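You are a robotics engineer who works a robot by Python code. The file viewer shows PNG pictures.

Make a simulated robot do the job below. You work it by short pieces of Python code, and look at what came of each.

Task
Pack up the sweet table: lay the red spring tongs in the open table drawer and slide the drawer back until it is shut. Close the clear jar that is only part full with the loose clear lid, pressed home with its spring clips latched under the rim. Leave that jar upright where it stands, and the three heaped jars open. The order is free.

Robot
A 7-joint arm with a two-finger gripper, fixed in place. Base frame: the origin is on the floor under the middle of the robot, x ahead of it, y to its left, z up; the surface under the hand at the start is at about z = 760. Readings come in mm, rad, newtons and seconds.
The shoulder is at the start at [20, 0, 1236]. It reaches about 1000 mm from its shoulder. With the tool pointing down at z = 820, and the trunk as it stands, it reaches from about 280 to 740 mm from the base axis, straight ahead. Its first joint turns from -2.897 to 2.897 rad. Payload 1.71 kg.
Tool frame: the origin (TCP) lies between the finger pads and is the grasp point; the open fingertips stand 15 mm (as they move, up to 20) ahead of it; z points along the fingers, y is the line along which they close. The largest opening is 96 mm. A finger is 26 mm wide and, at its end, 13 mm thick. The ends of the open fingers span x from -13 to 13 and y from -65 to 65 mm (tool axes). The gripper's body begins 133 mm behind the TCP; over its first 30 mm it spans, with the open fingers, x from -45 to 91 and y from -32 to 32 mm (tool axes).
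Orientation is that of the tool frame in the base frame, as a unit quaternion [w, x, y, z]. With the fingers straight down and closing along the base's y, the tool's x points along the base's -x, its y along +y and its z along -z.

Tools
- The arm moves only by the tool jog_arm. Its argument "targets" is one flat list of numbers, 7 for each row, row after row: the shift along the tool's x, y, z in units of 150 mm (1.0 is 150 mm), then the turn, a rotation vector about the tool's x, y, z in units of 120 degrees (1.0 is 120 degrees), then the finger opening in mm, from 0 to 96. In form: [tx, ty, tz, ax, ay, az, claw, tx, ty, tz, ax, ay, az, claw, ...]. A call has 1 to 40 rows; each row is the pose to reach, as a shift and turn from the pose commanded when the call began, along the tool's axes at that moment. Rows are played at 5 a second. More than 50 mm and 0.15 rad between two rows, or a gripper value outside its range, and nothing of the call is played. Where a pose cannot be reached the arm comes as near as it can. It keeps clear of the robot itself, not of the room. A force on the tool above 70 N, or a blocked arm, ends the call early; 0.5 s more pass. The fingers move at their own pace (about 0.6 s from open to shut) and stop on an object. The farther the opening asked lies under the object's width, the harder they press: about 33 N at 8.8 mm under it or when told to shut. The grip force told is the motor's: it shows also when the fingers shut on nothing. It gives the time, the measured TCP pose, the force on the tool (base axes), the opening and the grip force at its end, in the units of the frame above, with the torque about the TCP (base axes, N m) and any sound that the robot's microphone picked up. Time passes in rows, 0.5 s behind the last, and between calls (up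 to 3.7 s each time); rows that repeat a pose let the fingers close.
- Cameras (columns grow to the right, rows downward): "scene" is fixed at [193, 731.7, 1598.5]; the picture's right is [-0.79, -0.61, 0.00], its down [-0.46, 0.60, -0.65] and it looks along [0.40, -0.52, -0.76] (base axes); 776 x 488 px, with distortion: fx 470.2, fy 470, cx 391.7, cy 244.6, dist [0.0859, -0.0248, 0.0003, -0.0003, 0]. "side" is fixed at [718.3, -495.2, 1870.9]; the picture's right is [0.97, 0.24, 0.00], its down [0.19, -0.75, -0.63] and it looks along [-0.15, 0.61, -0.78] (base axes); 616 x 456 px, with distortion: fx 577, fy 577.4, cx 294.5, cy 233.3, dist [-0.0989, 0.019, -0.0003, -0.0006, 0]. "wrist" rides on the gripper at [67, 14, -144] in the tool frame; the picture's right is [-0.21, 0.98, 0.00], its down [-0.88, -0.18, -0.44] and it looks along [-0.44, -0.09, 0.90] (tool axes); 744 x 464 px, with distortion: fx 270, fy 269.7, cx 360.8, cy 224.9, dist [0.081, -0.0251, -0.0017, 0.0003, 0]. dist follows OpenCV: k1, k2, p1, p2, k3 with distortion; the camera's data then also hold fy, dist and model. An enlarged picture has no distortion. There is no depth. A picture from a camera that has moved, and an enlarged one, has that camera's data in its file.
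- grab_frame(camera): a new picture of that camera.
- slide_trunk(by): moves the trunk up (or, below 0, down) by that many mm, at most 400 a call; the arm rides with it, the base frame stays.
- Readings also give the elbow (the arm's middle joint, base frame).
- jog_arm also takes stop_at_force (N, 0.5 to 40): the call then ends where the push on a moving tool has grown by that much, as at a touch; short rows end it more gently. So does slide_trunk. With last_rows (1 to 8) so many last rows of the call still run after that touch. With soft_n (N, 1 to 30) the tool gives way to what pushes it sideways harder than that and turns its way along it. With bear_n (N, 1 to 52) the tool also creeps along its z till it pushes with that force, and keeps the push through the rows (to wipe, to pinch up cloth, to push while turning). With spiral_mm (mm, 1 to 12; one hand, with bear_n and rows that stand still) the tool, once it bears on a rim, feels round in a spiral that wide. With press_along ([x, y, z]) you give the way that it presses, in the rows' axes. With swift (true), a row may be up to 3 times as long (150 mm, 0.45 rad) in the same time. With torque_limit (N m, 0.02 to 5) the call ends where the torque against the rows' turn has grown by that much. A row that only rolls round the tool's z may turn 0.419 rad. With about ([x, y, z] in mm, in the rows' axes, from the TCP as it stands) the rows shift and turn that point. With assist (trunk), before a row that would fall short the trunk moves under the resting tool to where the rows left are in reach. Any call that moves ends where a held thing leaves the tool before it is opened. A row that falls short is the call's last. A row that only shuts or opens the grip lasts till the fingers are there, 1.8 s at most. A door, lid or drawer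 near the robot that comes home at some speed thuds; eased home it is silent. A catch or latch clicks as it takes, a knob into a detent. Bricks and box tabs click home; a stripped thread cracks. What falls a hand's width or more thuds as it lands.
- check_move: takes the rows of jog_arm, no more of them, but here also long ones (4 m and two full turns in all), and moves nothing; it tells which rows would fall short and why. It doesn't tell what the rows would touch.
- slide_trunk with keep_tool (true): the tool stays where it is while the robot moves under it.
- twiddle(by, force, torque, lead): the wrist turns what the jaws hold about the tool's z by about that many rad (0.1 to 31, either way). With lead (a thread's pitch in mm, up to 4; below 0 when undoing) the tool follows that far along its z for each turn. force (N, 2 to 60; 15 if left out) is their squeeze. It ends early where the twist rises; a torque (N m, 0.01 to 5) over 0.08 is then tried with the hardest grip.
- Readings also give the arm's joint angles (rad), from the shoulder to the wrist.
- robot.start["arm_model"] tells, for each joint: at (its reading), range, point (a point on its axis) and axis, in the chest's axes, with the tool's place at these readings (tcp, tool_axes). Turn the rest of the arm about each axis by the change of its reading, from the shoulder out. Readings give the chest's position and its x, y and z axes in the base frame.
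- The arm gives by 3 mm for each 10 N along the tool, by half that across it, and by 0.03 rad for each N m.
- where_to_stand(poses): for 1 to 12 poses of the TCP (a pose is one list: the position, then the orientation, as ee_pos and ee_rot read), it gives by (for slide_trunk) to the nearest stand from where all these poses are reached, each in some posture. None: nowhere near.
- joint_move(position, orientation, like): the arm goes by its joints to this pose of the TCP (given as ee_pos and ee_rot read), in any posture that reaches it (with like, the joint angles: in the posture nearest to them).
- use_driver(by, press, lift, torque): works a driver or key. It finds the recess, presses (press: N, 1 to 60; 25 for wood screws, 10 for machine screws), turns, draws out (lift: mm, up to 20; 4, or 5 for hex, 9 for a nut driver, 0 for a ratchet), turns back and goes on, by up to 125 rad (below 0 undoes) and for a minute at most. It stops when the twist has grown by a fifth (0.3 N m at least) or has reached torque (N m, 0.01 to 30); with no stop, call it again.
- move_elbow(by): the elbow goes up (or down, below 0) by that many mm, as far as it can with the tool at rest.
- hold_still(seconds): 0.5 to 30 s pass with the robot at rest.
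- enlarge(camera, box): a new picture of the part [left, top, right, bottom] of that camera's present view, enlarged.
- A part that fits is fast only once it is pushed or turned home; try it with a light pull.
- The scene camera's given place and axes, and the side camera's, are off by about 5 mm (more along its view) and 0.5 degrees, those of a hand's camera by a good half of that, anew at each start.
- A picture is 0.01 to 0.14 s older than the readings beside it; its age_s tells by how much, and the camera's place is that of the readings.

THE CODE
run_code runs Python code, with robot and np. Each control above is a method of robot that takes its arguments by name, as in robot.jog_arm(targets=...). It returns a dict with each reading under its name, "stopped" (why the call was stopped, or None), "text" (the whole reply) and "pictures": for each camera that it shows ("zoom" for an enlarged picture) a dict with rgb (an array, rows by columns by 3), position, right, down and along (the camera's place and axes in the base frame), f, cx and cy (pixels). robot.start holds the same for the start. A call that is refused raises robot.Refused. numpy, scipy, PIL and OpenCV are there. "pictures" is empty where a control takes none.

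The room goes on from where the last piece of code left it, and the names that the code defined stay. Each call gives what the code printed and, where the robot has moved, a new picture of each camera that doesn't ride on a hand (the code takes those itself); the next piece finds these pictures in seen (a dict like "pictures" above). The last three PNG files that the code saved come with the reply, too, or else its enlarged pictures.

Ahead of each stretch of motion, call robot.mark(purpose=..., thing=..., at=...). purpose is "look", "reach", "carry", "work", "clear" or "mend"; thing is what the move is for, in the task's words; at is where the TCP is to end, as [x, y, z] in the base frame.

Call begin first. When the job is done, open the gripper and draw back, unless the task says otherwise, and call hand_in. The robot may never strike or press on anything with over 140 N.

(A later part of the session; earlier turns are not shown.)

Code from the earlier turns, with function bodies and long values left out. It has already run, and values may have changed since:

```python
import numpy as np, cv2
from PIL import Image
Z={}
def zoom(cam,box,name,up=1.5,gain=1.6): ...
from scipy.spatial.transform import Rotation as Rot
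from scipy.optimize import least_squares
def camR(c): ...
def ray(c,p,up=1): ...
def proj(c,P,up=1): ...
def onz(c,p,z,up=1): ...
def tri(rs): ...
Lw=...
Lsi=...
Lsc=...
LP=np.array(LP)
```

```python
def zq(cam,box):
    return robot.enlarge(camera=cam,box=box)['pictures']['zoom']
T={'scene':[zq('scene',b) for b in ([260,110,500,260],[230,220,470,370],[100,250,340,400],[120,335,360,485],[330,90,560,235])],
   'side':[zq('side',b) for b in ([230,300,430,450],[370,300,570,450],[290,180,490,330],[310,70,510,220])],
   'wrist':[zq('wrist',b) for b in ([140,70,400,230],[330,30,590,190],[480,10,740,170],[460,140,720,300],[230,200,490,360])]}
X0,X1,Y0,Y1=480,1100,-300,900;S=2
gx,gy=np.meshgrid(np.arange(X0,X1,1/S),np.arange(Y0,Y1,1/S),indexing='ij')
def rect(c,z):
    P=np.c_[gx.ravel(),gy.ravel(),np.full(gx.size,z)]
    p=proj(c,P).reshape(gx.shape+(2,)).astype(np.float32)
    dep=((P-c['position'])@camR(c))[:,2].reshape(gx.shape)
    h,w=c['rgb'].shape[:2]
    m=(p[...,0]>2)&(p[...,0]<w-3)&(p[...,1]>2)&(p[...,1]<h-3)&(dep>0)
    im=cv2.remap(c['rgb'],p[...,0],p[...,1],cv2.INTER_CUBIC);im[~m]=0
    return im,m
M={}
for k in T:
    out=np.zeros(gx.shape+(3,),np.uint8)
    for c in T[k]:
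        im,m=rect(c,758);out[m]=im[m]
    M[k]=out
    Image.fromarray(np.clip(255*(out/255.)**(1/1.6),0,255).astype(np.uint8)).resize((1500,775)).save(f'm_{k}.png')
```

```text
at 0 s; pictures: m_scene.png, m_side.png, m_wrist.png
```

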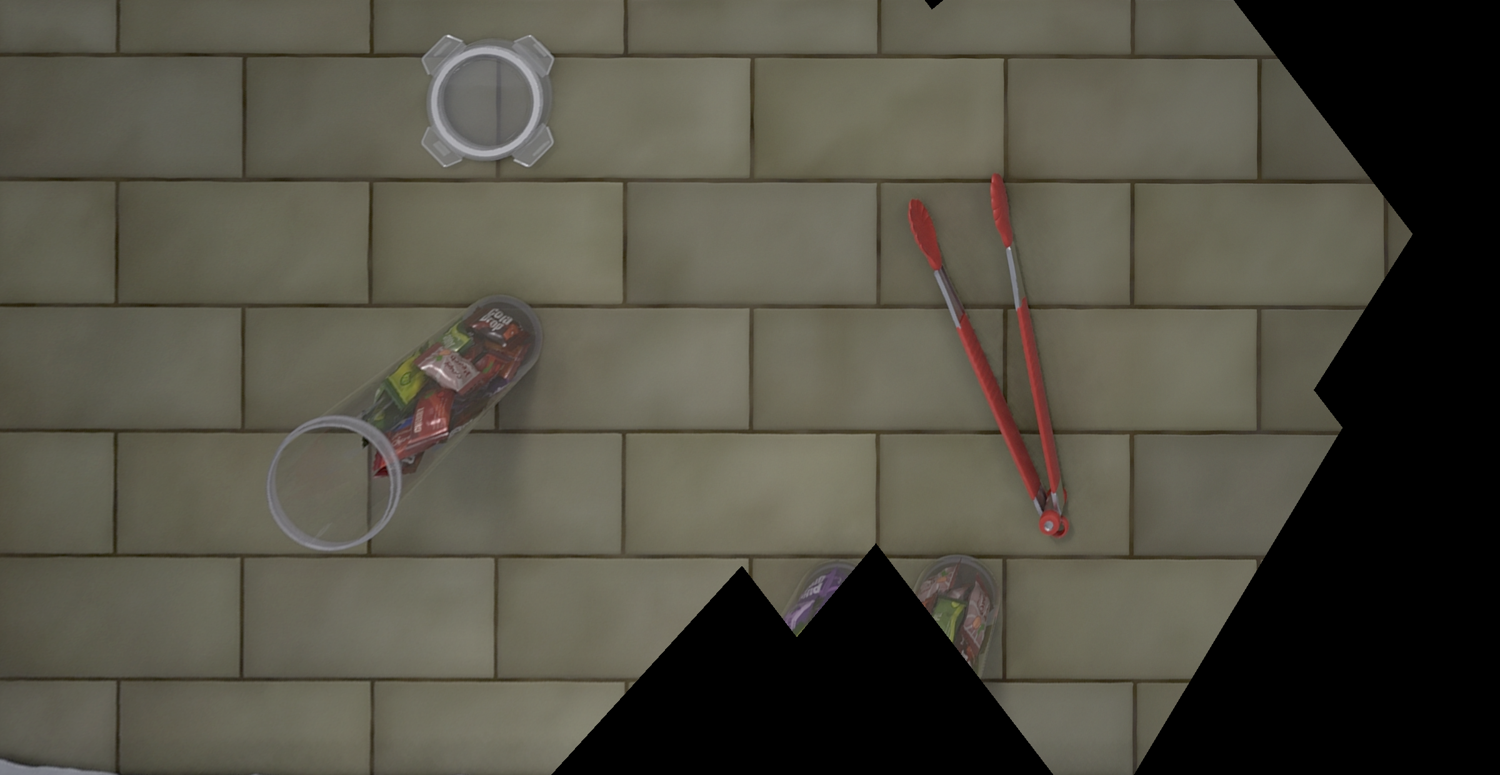

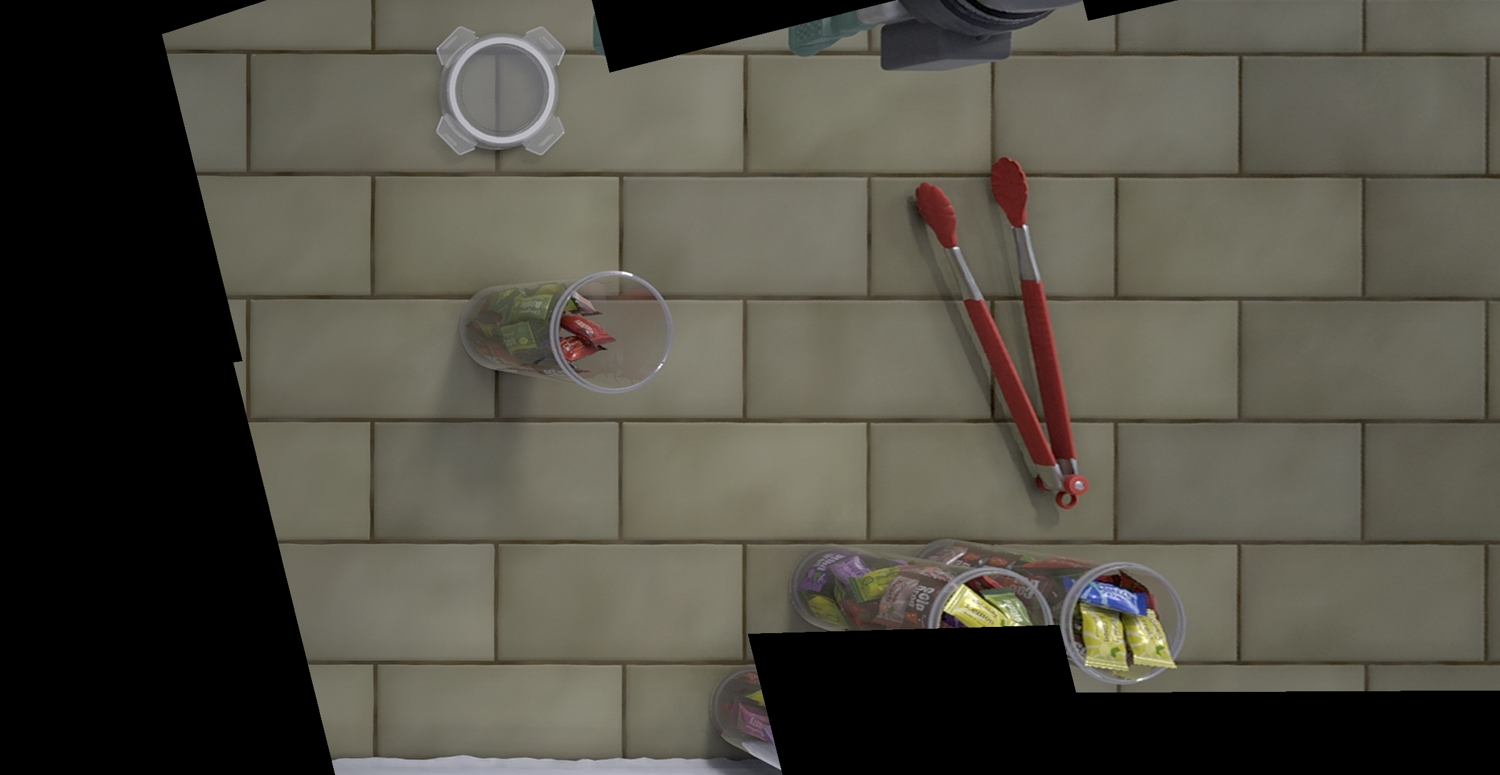

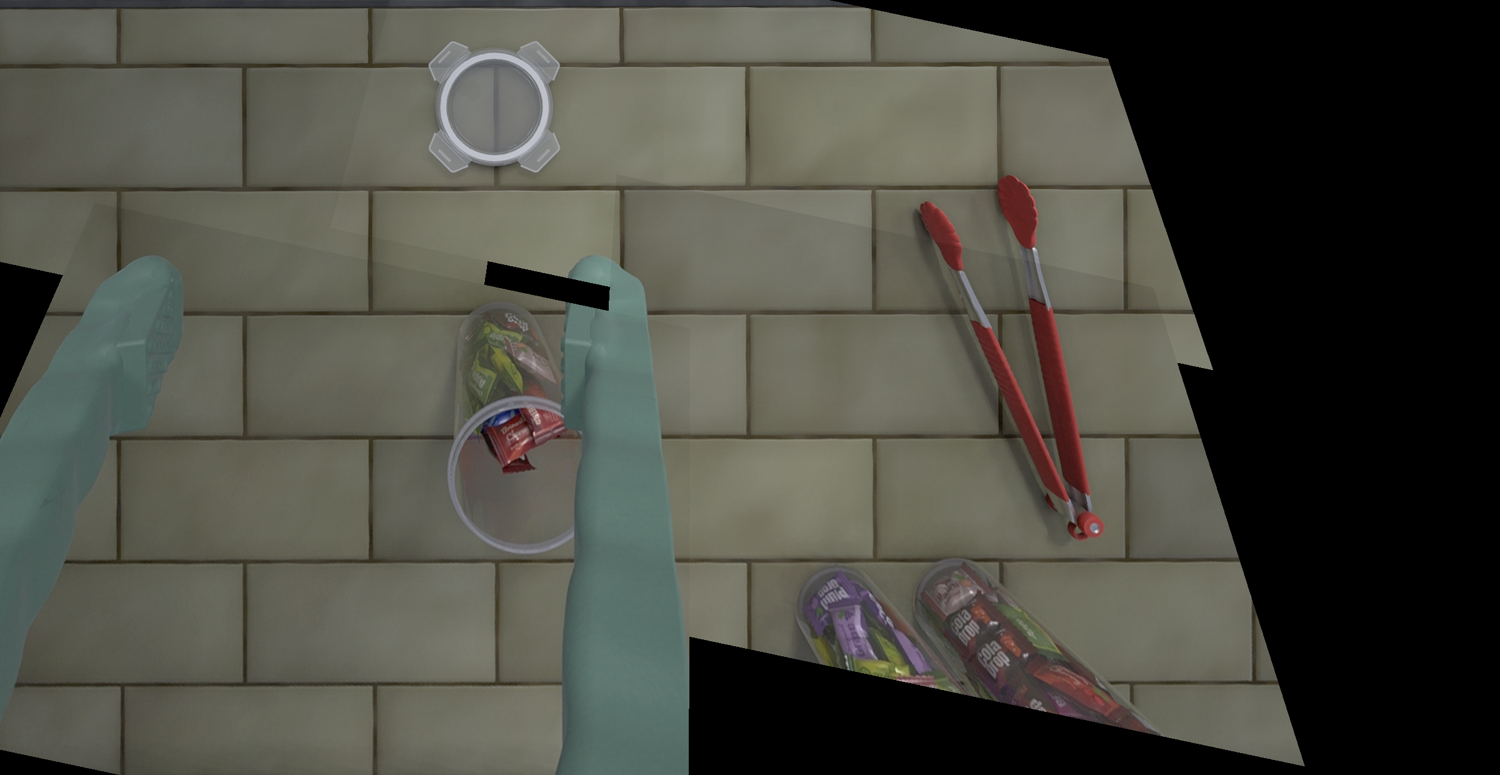

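```python
from scipy import ndimage as ndi
def patch(c,ctr,z,half,s=3):
    a=np.arange(-half,half+1e-6,1/s)
    px,py=np.meshgrid(ctr[0]+a,ctr[1]+a,indexing='ij')
    P=np.c_[px.ravel(),py.ravel(),np.full(px.size,z)]
    if (((P-c['position'])@camR(c))[:,2]<=0).any(): return None
    p=proj(c,P).reshape(px.shape+(2,)).astype(np.float32)
    h,w=c['rgb'].shape[:2]
    if p[...,0].min()<1 or p[...,1].min()<1 or p[...,0].max()>w-2 or p[...,1].max()>h-2: return None
    g=np.log(c['rgb'][...,1].astype(np.float32)+c['rgb'][...,2]+10)
    im=cv2.remap(g,p[...,0],p[...,1],cv2.INTER_CUBIC)
    return (ndi.gaussian_filter(im,s*0.7)-ndi.gaussian_filter(im,s*4)).astype(np.float32)
def templ(dirn,half=14,s=3):
    a=np.arange(-half-15,half+15+1e-6,1/s);px,py=np.meshgrid(a,a,indexing='ij')
    im=-((np.abs(px)<1.7)|((np.abs(py)<1.7)&(px*dirn>0))).astype(np.float32)
    im=ndi.gaussian_filter(im,s*0.8)-ndi.gaussian_filter(im,s*4)
    return im[15*s:-15*s,15*s:-15*s].astype(np.float32)
TP={1:templ(1),-1:templ(-1)}
def find_j(c,z=758,guess=None,srch=16,thr=0.85):
    out={}
    for i in range(0,6):
        for j in range(-4,9):
            ctr=np.array([525+99.5*i,97+100.3*j]) if guess is None or (i,j) not in guess else guess[(i,j)]
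            dirn=1 if (i+j)%2==0 else -1
            pa=patch(c,ctr,z,14+srch)
            if pa is None: continue
            r=cv2.matchTemplate(pa,TP[dirn],cv2.TM_CCOEFF_NORMED)
            a,b=np.unravel_index(r.argmax(),r.shape)
            if r.max()<thr or a in(0,r.shape[0]-1) or b in (0,r.shape[1]-1): continue
            da=0.5*(r[a-1,b]-r[a+1,b])/(r[a-1,b]-2*r[a,b]+r[a+1,b]);db=0.5*(r[a,b-1]-r[a,b+1])/(r[a,b-1]-2*r[a,b]+r[a,b+1])
            P=np.array([ctr[0]+(a+da)/3-srch,ctr[1]+(b+db)/3-srch,z])
            q=(P-c['position'])@camR(c)
            out[(i,j)]=q/np.linalg.norm(q)
    return out
OBS=[] # (camname, pos, R, key, dir in cam)
def addobs(k,c,**kw):
    f=find_j(c,**kw)
    for key,d in f.items(): OBS.append((k,np.array(c['position'],float),camR(c),key,d))
    return len(f)
for k in T:
    print(k,[addobs(k,c) for c in T[k]])
def addpt(key,k,c,p,up=2):
    o,d=ray(c,p,up);OBS.append((k,o,camR(c),key,camR(c).T@d))
for n,(a,b,c) in enumerate(zip(Lw,Lsi,Lsc)):
    addpt(f'L{n}','wrist',Z['lid_w'],a);addpt(f'L{n}','side',Z['lid_si'],b);addpt(f'L{n}','scene',Z['lid_sc'],c)
addpt('piv','wrist',Z['t_w'],(974,850));addpt('piv','side',Z['t_si'],(1068,379));addpt('piv','scene',Z['t_sc'],(178,236))
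CORR={k:np.zeros(6) for k in T}
def bundle(ztab=None,verbose=True):
    global ZT,PTS
    from collections import Counter
    cnt=Counter((o[3]) for o in OBS)
    ob=[o for o in OBS if len({tuple(p[1]) for p in OBS if p[3]==o[3]})>1]
    keys=sorted({o[3] for o in ob},key=str);ki={k:i for i,k in enumerate(keys)}
    names=['scene','side','wrist'];ci=np.array([names.index(o[0]) for o in ob]);pi=np.array([ki[o[3]] for o in ob])
    O=np.array([o[1] for o in ob]);R=np.array([o[2] for o in ob]);D=np.array([o[4] for o in ob])
    plane=np.array([isinstance(k,tuple) for k in keys])
    def solve(x):
        c=x[:18].reshape(3,6);dR=Rot.from_rotvec(c[:,3:]).as_matrix()
        o=O+np.einsum('nij,nj->ni',R,c[ci,:3]);d=np.einsum('nij,njk,nk->ni',R,dR[ci],D)
        Mx=np.eye(3)-d[:,:,None]*d[:,None,:]
        A=np.zeros((len(keys),3,3));b=np.zeros((len(keys),3))
        np.add.at(A,pi,Mx);np.add.at(b,pi,np.einsum('nij,nj->ni',Mx,o))
        A[plane,2,2]+=1e4;b[plane,2]+=1e4*x[18]
        P=np.linalg.solve(A,b[...,None])[...,0]
        return P,np.einsum('nij,nj->ni',Mx,P[pi]-o)
    sig=np.array([[3,3,6,.005,.005,.005],[3,3,6,.005,.005,.005],[1.8,1.8,3,.003,.003,.003]])
    def res(x):
        P,e=solve(x)
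        return np.r_[e.ravel()/0.3,(x[:18].reshape(3,6)/sig).ravel(),(x[18]-760)/8 if ztab is None else (x[18]-ztab)/0.5]
    s=least_squares(res,np.r_[np.zeros(18),758],loss='soft_l1',f_scale=2.5,x_scale=np.r_[sig.ravel(),3])
    P,e=solve(s.x)
    for n,c in zip(names,s.x[:18].reshape(3,6)): CORR[n]=c
    ZT=s.x[18];PTS=dict(zip(keys,P))
    if verbose:
        for i,n in enumerate(names): print(n,CORR[n][:3],np.degrees(CORR[n][3:]),'rms',np.sqrt((e[ci==i]**2).sum(1).mean()).round(2),(ci==i).sum())
        print('ZT',ZT,'sd',np.sqrt(np.diag(np.linalg.inv(s.jac.T@s.jac)))[[12,13,14,18]])
def fix(k,c):
    c=dict(c);R=camR(c);x=CORR[k];c['position']=c['position']+R@x[:3];R=R@Rot.from_rotvec(x[3:]).as_matrix()
    c['right'],c['down'],c['along']=R.T;return c
bundle()
for k,p in PTS.items(): print(k,p)
```

```text
scene [22, 11, 8, 6, 14]
side [9, 9, 13, 19]
wrist [6, 5, 5, 11, 11]
scene [-1.08 -3.62 14.39] [-0.06  0.08 -0.2 ] rms 0.17 74
side [  4.03   1.52 -11.31] [ 0.18 -0.01 -0.13] rms 0.14 54
wrist [ 0.99 -3.59 -2.88] [ 0.2  -0.13  0.05] rms 0.17 55
ZT 760.6488279603918 sd [1.55 1.89 2.32 3.3 ]
(0, -1) [525.96  -2.18 760.65]
(0, -2) [ 525.87 -102.63  760.65]
(0, -3) [ 526.17 -202.88  760.65]
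(0, 1) [525.74 198.52 760.65]
(0, 2) [525.62 298.52 760.65]
(0, 3) [525.73 398.72 760.65]
(1, -1) [623.86  -1.94 760.65]
(1, -2) [ 624.25 -102.37  760.65]
(1, -3) [ 624.19 -202.53  760.65]
(1, 0) [623.74  98.28 760.65]
(1, 1) [623.77 198.23 760.65]
(1, 2) [623.78 298.55 760.65]
(1, 3) [623.74 398.45 760.65]
(1, 5) [623.76 598.52 760.65]
(1, 6) [623.66 698.71 760.65]
(2, -1) [723.15  -2.09 760.65]
(2, -2) [ 723.36 -102.36  760.65]
(2, 1) [723.12 198.45 760.65]
(2, 2) [722.79 298.51 760.65]
(2, 3) [722.81 398.64 760.65]
(2, 5) [722.71 598.5  760.65]
(2, 6) [722.72 698.63 760.65]
(3, -1) [821.88  -2.19 760.65]
(3, -2) [ 821.94 -102.06  760.65]
(3, -3) [ 822.08 -202.66  760.65]
(3, 0) [821.82  98.16 760.65]
(3, 1) [821.46 198.31 760.65]
(3, 2) [821.66 298.32 760.65]
(3, 3) [821.5  398.26 760.65]
(3, 4) [821.56 498.45 760.65]
(3, 5) [821.45 598.61 760.65]
(3, 6) [821.26 698.6  760.65]
(4, -1) [919.83  -2.16 760.65]
(4, -2) [ 920.14 -102.42  760.65]
(4, -3) [ 920.16 -202.76  760.65]
(4, 0) [919.81  98.19 760.65]
(4, 1) [919.76 198.16 760.65]
(4, 2) [919.77 298.36 760.65]
(4, 3) [919.42 398.44 760.65]
(4, 4) [919.43 498.5  760.65]
(4, 5) [919.6  598.48 760.65]
(5, -1) [1017.09    0.73  760.65]
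(5, -2) [1017.25 -102.44  760.65]
(5, -3) [1017.44 -199.62  760.65]
(5, 0) [1017.12   98.09  760.65]
(5, 5) [1016.56  601.35  760.65]
L0 [511.87 116.64 768.5 ]
L1 [537.46 142.27 768.36]
L10 [591.16 146.86 768.39]
L11 [609.1  128.61 768.83]
L12 [609.21  63.01 768.52]
L13 [590.92  45.09 768.47]
L14 [525.18  44.94 768.58]
L15 [507.31  63.2  768.11]
L2 [578.9  142.39 768.16]
L3 [604.43 116.66 768.06]
L4 [604.44  75.22 767.85]
L5 [578.88  49.68 768.12]
L6 [537.45  49.68 767.95]
L7 [511.93  75.27 768.07]
L8 [507.23 128.7  768.09]
L9 [525.37 146.95 768.38]
piv [869.71 540.01 791.15]
at 0 s; pictures: none, as the robot has not moved
```

```python
F={k:fix({'sc':'scene','si':'side','w':'wrist'}[k.split('_')[1]],v) for k,v in Z.items()}
def fitcirc(obs,x0):
    def r(x): return [np.linalg.norm(onz(c,p,x[2],2)[:2]-x[:2])-x[3] for c,ps in obs for p in ps]
    s=least_squares(r,x0);return s.x,np.abs(s.fun).max()
print('gasket out',fitcirc([(F['lid_w'],[(750,187),(1005,450),(735,748),(478,478)]),(F['lid_si'],[(605,167),(927,450),(600,742),(277,455)]),(F['lid_sc'],[(750,178),(1153,480),(785,762),(381,458)])],[558,96,768,40]))
print('gasket in',fitcirc([(F['lid_w'],[(750,222),(974,450),(735,716),(508,478)]),(F['lid_si'],[(605,196),(890,450),(600,711),(314,455)]),(F['lid_sc'],[(750,208),(1111,480),(785,728),(423,458)])],[558,96,768,40]))
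for p in [(750,158),(1027,450),(735,771),(453,480)]: 
    P=onz(F['lid_w'],p,764,2);print(P,np.linalg.norm(P[:2]-[558.2,96]))
for z in (760.6,):
    P=onz(F['lid_si'],(600,808),z,2);print('skirt bottom',P,np.linalg.norm(P[:2]-[558.2,96]))
    P=onz(F['lid_sc'],(520,778),z,2);print('skirt bottom',P,np.linalg.norm(P[:2]-[558.2,96]))
for z in (768,770,772):
    P=onz(F['lid_si'],(610,145),z,2);print('far top',P,np.linalg.norm(P[:2]-[558.2,96]))
print('hook',tri([ray(F['lid_w'],(1005,668),2),ray(F['lid_si'],(962,281),2),ray(F['lid_sc'],(265,548),2)]))
print('rim outer',fitcirc([(F['jar_w'],[(479,640),(720,840),(790,386),(560,460)]),(F['jar_si'],[(595,60),(863,295),(630,495),(366,255)]),(F['jar_sc'],[(770,85),(994,235),(765,394),(538,245)])],[750,100,920,42]))
print('rim inner',fitcirc([(F['jar_w'],[(504,640),(720,817),(790,420)]),(F['jar_si'],[(595,80),(843,295),(630,462),(386,255)]),(F['jar_sc'],[(770,108),(974,230),(765,362),(559,240)])],[750,100,920,42]))
pts=np.array([onz(F[k],p,761.5,2) for k,ps in (('jar_w',[(610,98),(450,205),(500,135)]),('jar_si',[(540,825),(385,755),(660,780)]),('jar_sc',[(790,890),(650,835),(930,830)])) for p in ps])
s=least_squares(lambda x:np.linalg.norm(pts[:,:2]-x[:2],axis=1)-x[2],[750,100,30]);print('base',s.x,s.fun)
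for n,(a,b,c) in dict(tipR=((712,183),(123,553),(1436,528)),tipL=((974,56),(93,368),(1276,818)),slR=((817,474),(492,489),(950,395)),slL=((992,398),(466,358),(824,592)),hR=((925,810),(1003,419),(290,252)),hL=((974,789),(991,378),(242,314))).items():
    print(n,tri([ray(F['t_w'],a,2),ray(F['t_si'],b,2),ray(F['t_sc'],c,2)]))
zoom('scene',[320,265,600,487],'d_sc',2)
zoom('side',[120,170,300,365],'d_si',2)
zoom('scene',[470,385,580,480],'h_sc',2);
```

```text
gasket out (array([558.12,  95.97, 770.78,  42.15]), np.float64(0.24338166026341668))
gasket in (array([558.07,  95.93, 770.79,  37.44]), np.float64(0.29859486615850983))
[512.97 105.27 764.  ] 46.17071324417164
[564.24 142.53 764.  ] 46.92310895383781
[604.92  88.09 764.  ] 47.38881182022972
[549.39  50.58 764.  ] 46.26597142923251
skirt bottom [569.35  51.42 760.6 ] 45.95403931850662
skirt bottom [557.98 141.64 760.6 ] 45.6440326174915
far top [547.38 141.9  768.  ] 47.157519145846244
far top [547.7  140.74 770.  ] 45.95546943917309
far top [548.02 139.58 772.  ] 44.75346367877778
hook (array([597.17, 134.95, 764.66]), array([0.26, 0.09, 0.21]))
rim outer (array([747.6 , 100.98, 905.06,  43.62]), np.float64(1.5227234799615772))
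rim inner (array([747.44, 101.02, 906.04,  38.46]), np.float64(1.9212115923810202))
base [747.66 100.41  33.69] [-0.48  0.23  0.27 -0.31  0.34 -0.12  0.11  0.22 -0.25]
tipR (array([631.52, 429.56, 775.77]), array([0.39, 0.58, 0.24]))
tipL (array([611.24, 493.19, 776.31]), array([0.24, 0.32, 0.35]))
slR (array([724.19, 468.95, 783.85]), array([0.37, 0.35, 0.18]))
slL (array([710.14, 514.24, 784.12]), array([0.26, 0.38, 0.61]))
hR (array([854.63, 527.11, 784.54]), array([0.33, 0.06, 0.38]))
hL (array([850.31, 542.19, 783.74]), array([0.15, 0.02, 0.17]))
d_sc {'position': array([ 193. ,  731.7, 1598.5]), 'right': array([-0.79, -0.61,  0.  ]), 'down': array([-0.46,  0.6 , -0.65]), 'along': array([ 0.4 , -0.52, -0.76]), 'f': np.float64(1055.4), 'cx': np.float64(237.9), 'cy': np.float64(-45.2), 'age_s': np.float64(0.1), 'rgb': (487, 776, 3)}
d_si {'position': array([ 718.3, -495.2, 1870.9]), 'right': array([0.97, 0.24, 0.  ]), 'down': array([ 0.19, -0.75, -0.63]), 'along': array([-0.15,  0.61, -0.78]), 'f': np.float64(1332.0), 'cx': np.float64(505.7), 'cy': np.float64(147.4), 'age_s': np.float64(0.069), 'rgb': (456, 616, 3)}
h_sc {'position': array([ 193. ,  731.7, 1598.5]), 'right': array([-0.79, -0.61,  0.  ]), 'down': array([-0.46,  0.6 , -0.65]), 'along': array([ 0.4 , -0.52, -0.76]), 'f': np.float64(2470.6), 'cx': np.float64(-299.1), 'cy': np.float64(-723.9), 'age_s': np.float64(0.1), 'rgb': (487, 776, 3)}
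at 0 s; pictures: d_sc.png, d_si.png, h_sc.png
```

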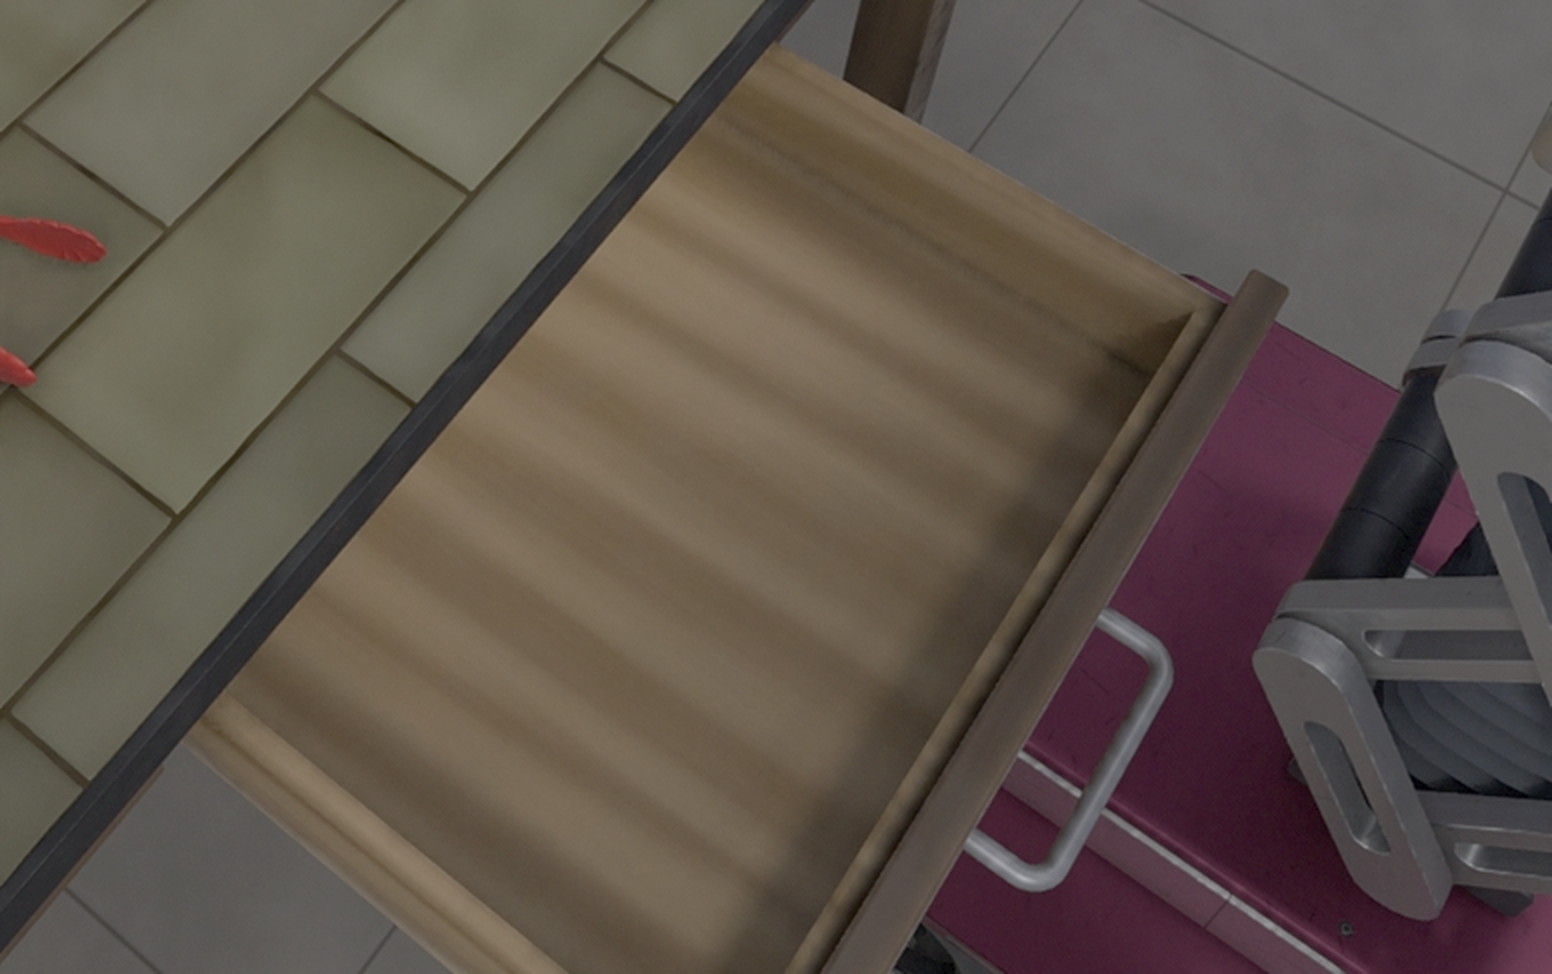

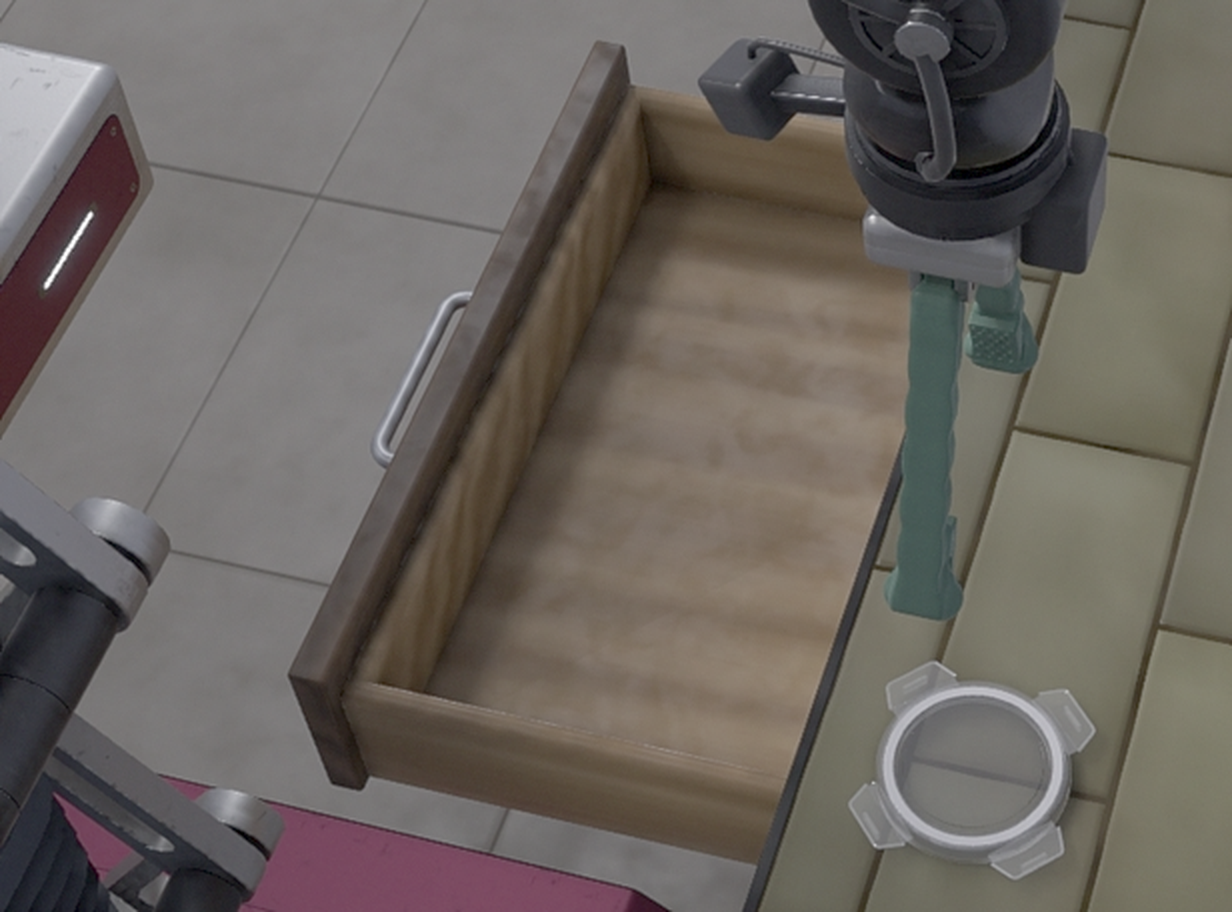

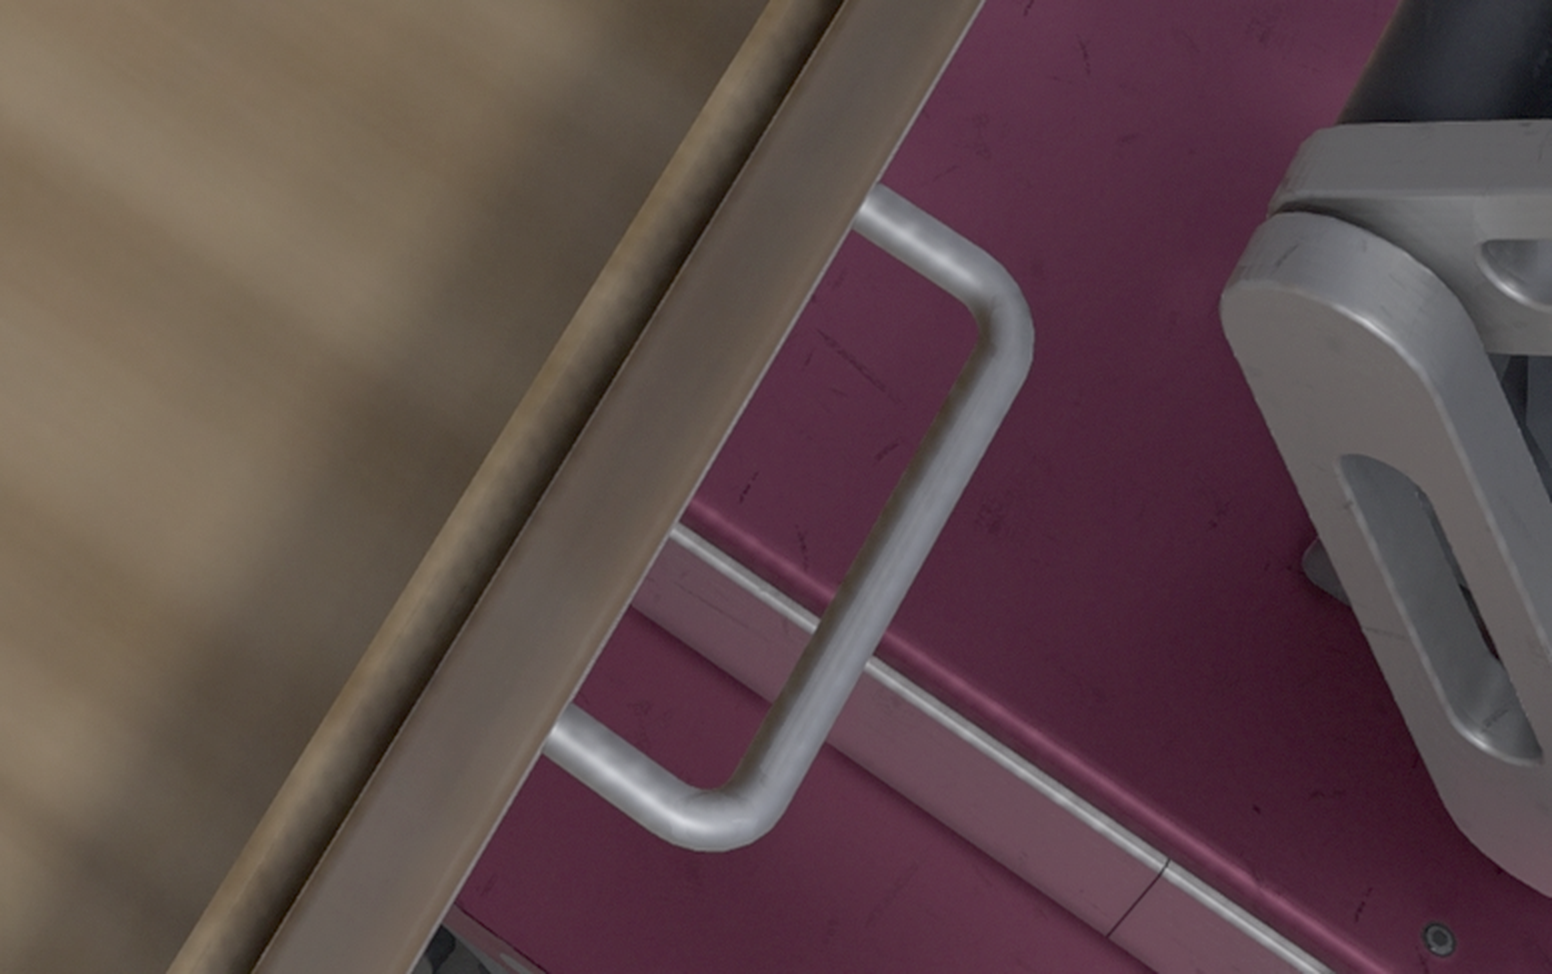

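```python
def FF(k): return fix({'sc':'scene','si':'side','w':'wrist'}[k.split('_')[1]],Z[k])
a,b=FF('d_sc'),FF('d_si')
P1=tri([ray(a,(1288,289),2),ray(b,(290,675),2)]);print('front top outer -y',P1)
P2=tri([ray(a,(1253,269),2),ray(b,(328,683),2)]);print('front top inner -y',P2)
zt=P1[0][2]
print('front +y',onz(b,(597,41),zt,2),onz(b,(624,45),zt,2))
P3=tri([ray(a,(1192,312),2),ray(b,(362,681),2)]);print('inner corner top',P3)
print('inner corner top +y',onz(b,(641,97),P3[0][2],2))
def onplane(c,p,ax,v,up=2):
    o,d=ray(c,p,up);return o+d*(v-o[ax])/d[ax]
yy=onz(b,(641,97),P3[0][2],2)[1]
print('floor corner',onplane(b,(652,181),1,yy),onplane(b,(652,181),0,P3[0][0]),onplane(a,(1150,376),1,P3[0][1]))
print('front bottom',onplane(b,(331,785),1,P1[0][1]))
print('handle',tri([ray(a,(1158,660),2),ray(b,(381,455),2)]),tri([ray(a,(1040,878),2),ray(b,(452,302),2)]))
print('table edge',onz(a,(416,402),ZT,2),onz(a,(88,780),ZT,2),onz(a,(428,412),ZT,2),onz(b,(800,750),ZT,2))
print('edge bottom',onplane(a,(440,432),0,476),onplane(a,(162,772),0,490),onplane(a,(162,772),2,720))
def Rdown(yaw=0,pitch=0):
    # yaw deg about base z; pitch deg: fingers lean toward +x(before yaw)
    return Rot.from_euler('z',yaw,degrees=True)*Rot.from_euler('y',-pitch,degrees=True)*Rot.from_quat([0,1,0,0])
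def q(R): x=R.as_quat();return [float(x[3]),float(x[0]),float(x[1]),float(x[2])]
print(Rdown(0,20).as_matrix())
for n,p,R in [('tong',[760,505,780],Rdown(17)),('tong p',[760,505,780],Rdown(17,20)),('tong p30',[760,505,780],Rdown(17,30)),('tong p40',[760,505,780],Rdown(17,40)),('lid',[558,96,778],Rdown(0)),('jar',[748,101,915],Rdown(0)),('jar hi',[748,101,960],Rdown(0)),('jar45',[748,101,900],Rdown(45)),('drawer',[370,290,650],Rdown(90)),('handle',[200,290,670],Rdown(90))]:
    print(n,robot.where_to_stand(poses=[list(p)+q(R)])['text'])
```

```text
front top outer -y (array([206.46,  87.26, 724.15]), array([0.12, 0.12]))
front top inner -y (array([225.21,  87.51, 723.67]), array([1.22, 1.22]))
front +y [205.53 545.67 724.15] [222.54 546.43 724.15]
inner corner top (array([235.1 , 106.81, 698.35]), array([3.17, 3.17]))
inner corner top +y [236.03 530.38 698.35]
floor corner [234.69 530.38 621.16] [235.1  529.53 622.19] [241.78 106.81 628.1 ]
front bottom [204.48  87.26 610.87]
handle (array([174.79, 258.74, 670.98]), array([0.95, 0.95])) (array([172.81, 371.68, 670.93]), array([1.35, 1.35]))
table edge [481.33 396.5  760.65] [481.68 596.74 760.65] [474.31 397.03 760.65] [474.74  89.04 760.65]
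edge bottom [476.   387.13 724.32] [490.   561.29 669.29] [474.09 570.18 720.  ]
[[-0.94  0.    0.34]
 [ 0.    1.    0.  ]
 [-0.34  0.   -0.94]]
tong by: None
tong p by: None
tong p30 by: None
tong p40 by: None
lid by: 0.0
jar by: None
jar hi by: None
jar45 by: None
drawer by: 0.0
handle by: 0.0
at 0 s; pictures: scene, side
```

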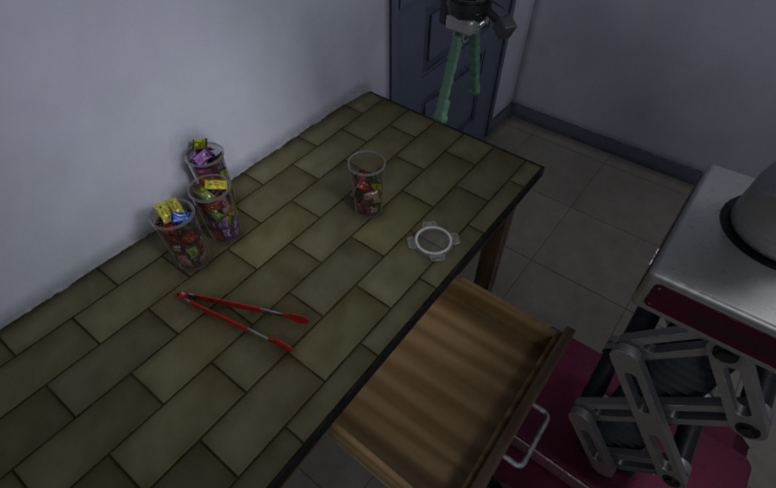

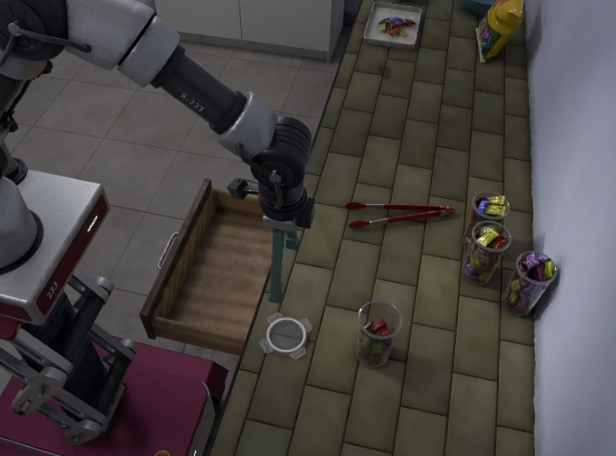

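```python
AM=robot.start['arm_model']
def fk(th,chest=None,axes=None):
    chest=np.array(robot.start['chest position'] if chest is None else chest);A=np.array(robot.start['chest axes'] if axes is None else axes).T
    Rm=np.eye(3);t=np.zeros(3);pts=[]
    for i in range(7):
        ax=np.array(AM['axis'][i]);ax/=np.linalg.norm(ax);p=np.array(AM['point'][i])
        pts.append(Rm@p+t)
        r=Rot.from_rotvec(ax*(th[i]-AM['at'][i])).as_matrix()
        t=t+Rm@(p-r@p);Rm=Rm@r
    return chest+A@(Rm@np.array(AM['tcp'])+t),A@Rm@np.array(AM['tool_axes']).T,np.array([chest+A@p for p in pts])
print(fk(robot.start['joint angles']))
for e in (0.035,0.2,0.3,0.4,0.5,0.6,0.8,1.0):
    th=list(robot.start['joint angles']);th[3]=e;p=fk(th)[2];print(e,np.linalg.norm(p[5]-p[1]))
def ws(p,R): return robot.where_to_stand(poses=[[float(v) for v in p]+q(R)])['by']
for yaw in (0,8,45,-45,53,-37):
    print('jar',yaw,[(pt,ws([748,101,915],Rdown(yaw,pt))) for pt in (2,4,6,8,10,14)])
for s in (-40,-20,0):
    p=np.array([755,504,780])+s*np.array([.954,.3,0])
    print('tongs',p,[(pt,ws(p,Rdown(17.5,pt))) for pt in (30,35,40,45,50,55)])
zoom('scene',[415,0,535,130],'g_sc',2)
zoom('side',[215,150,335,310],'g_si',2)
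zoom('wrist',[230,160,490,300],'g_w',2)
print(proj(FF('g_si'),[[508.5,54.1,1243],[574.9,42.3,1098.1]],2),proj(FF('g_sc'),[[508.5,54.1,1243],[574.9,42.3,1098.1]],2),proj(FF('g_w'),[[574.9,42.3,1098.1],[574.9,42.3+48,1098.1],[574.9,42.3-48,1098.1]],2))
```

```text
(array([ 556.91,   41.6 , 1108.05]), array([[-1.  ,  0.  ,  0.02],
       [ 0.  ,  1.  ,  0.  ],
       [-0.02,  0.  , -1.  ]]), array([[  20.28,   -0.6 , 1066.28],
       [  20.31,   -0.6 , 1235.61],
       [  85.65,    5.18, 1337.02],
       [ 270.35,   21.15, 1552.82],
       [ 377.43,   29.05, 1512.79],
       [ 552.69,   41.48, 1365.06],
       [ 553.8 ,   41.49, 1295.03]]))
0.035 741.3805893173407
0.2 744.1621624802522
0.3 743.4028290407059
0.4 740.7995394026389
0.5 736.3589506440683
0.6 730.0924230073302
0.8 712.1503735060785
1.0 687.1573399975066
jar 0 [(2, None), (4, None), (6, None), (8, 0.0), (10, 0.0), (14, 0.0)]
jar 8 [(2, None), (4, None), (6, None), (8, 0.0), (10, 0.0), (14, 0.0)]
jar 45 [(2, None), (4, None), (6, None), (8, None), (10, 0.0), (14, 0.0)]
jar -45 [(2, None), (4, None), (6, None), (8, None), (10, None), (14, 0.0)]
jar 53 [(2, None), (4, None), (6, None), (8, None), (10, -100.0), (14, 0.0)]
jar -37 [(2, None), (4, None), (6, None), (8, None), (10, -100.0), (14, 0.0)]
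tongs [716.84 492.   780.  ] [(30, None), (35, None), (40, -200.0), (45, -200.0), (50, -200.0), (55, -300.0)]
tongs [735.92 498.   780.  ] [(30, None), (35, None), (40, None), (45, -200.0), (50, -200.0), (55, -300.0)]
tongs [755. 504. 780.] [(30, None), (35, None), (40, None), (45, None), (50, -300.0), (55, -300.0)]
g_sc {'position': array([ 193. ,  731.7, 1598.5]), 'right': array([-0.79, -0.61,  0.  ]), 'down': array([-0.46,  0.6 , -0.65]), 'along': array([ 0.4 , -0.52, -0.76]), 'f': np.float64(1812.2), 'cx': np.float64(70.8), 'cy': np.float64(924.1), 'age_s': np.float64(0.1), 'rgb': (487, 776, 3)}
g_si {'position': array([ 718.3, -495.2, 1870.9]), 'right': array([0.97, 0.24, 0.  ]), 'down': array([ 0.19, -0.75, -0.63]), 'along': array([-0.15,  0.61, -0.78]), 'f': np.float64(1638.5), 'cx': np.float64(363.5), 'cy': np.float64(237.0), 'age_s': np.float64(0.069), 'rgb': (456, 616, 3)}
g_w {'position': array([ 508.5,   54.1, 1243. ]), 'right': array([0.21, 0.98, 0.  ]), 'down': array([ 0.88, -0.18,  0.44]), 'along': array([ 0.43, -0.09, -0.9 ]), 'f': np.float64(785.8), 'cx': np.float64(374.2), 'cy': np.float64(215.8), 'age_s': np.float64(0.019), 'rgb': (462, 744, 3)}
[[440.97 261.51]
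 [678.41 667.64]] [[950.19 260.54]
 [627.48 752.84]] [[ 763.    434.24]
 [1229.87  345.61]
 [ 320.99  518.16]]
at 0 s; pictures: scene, side, g_sc.png, g_si.png, g_w.png
```

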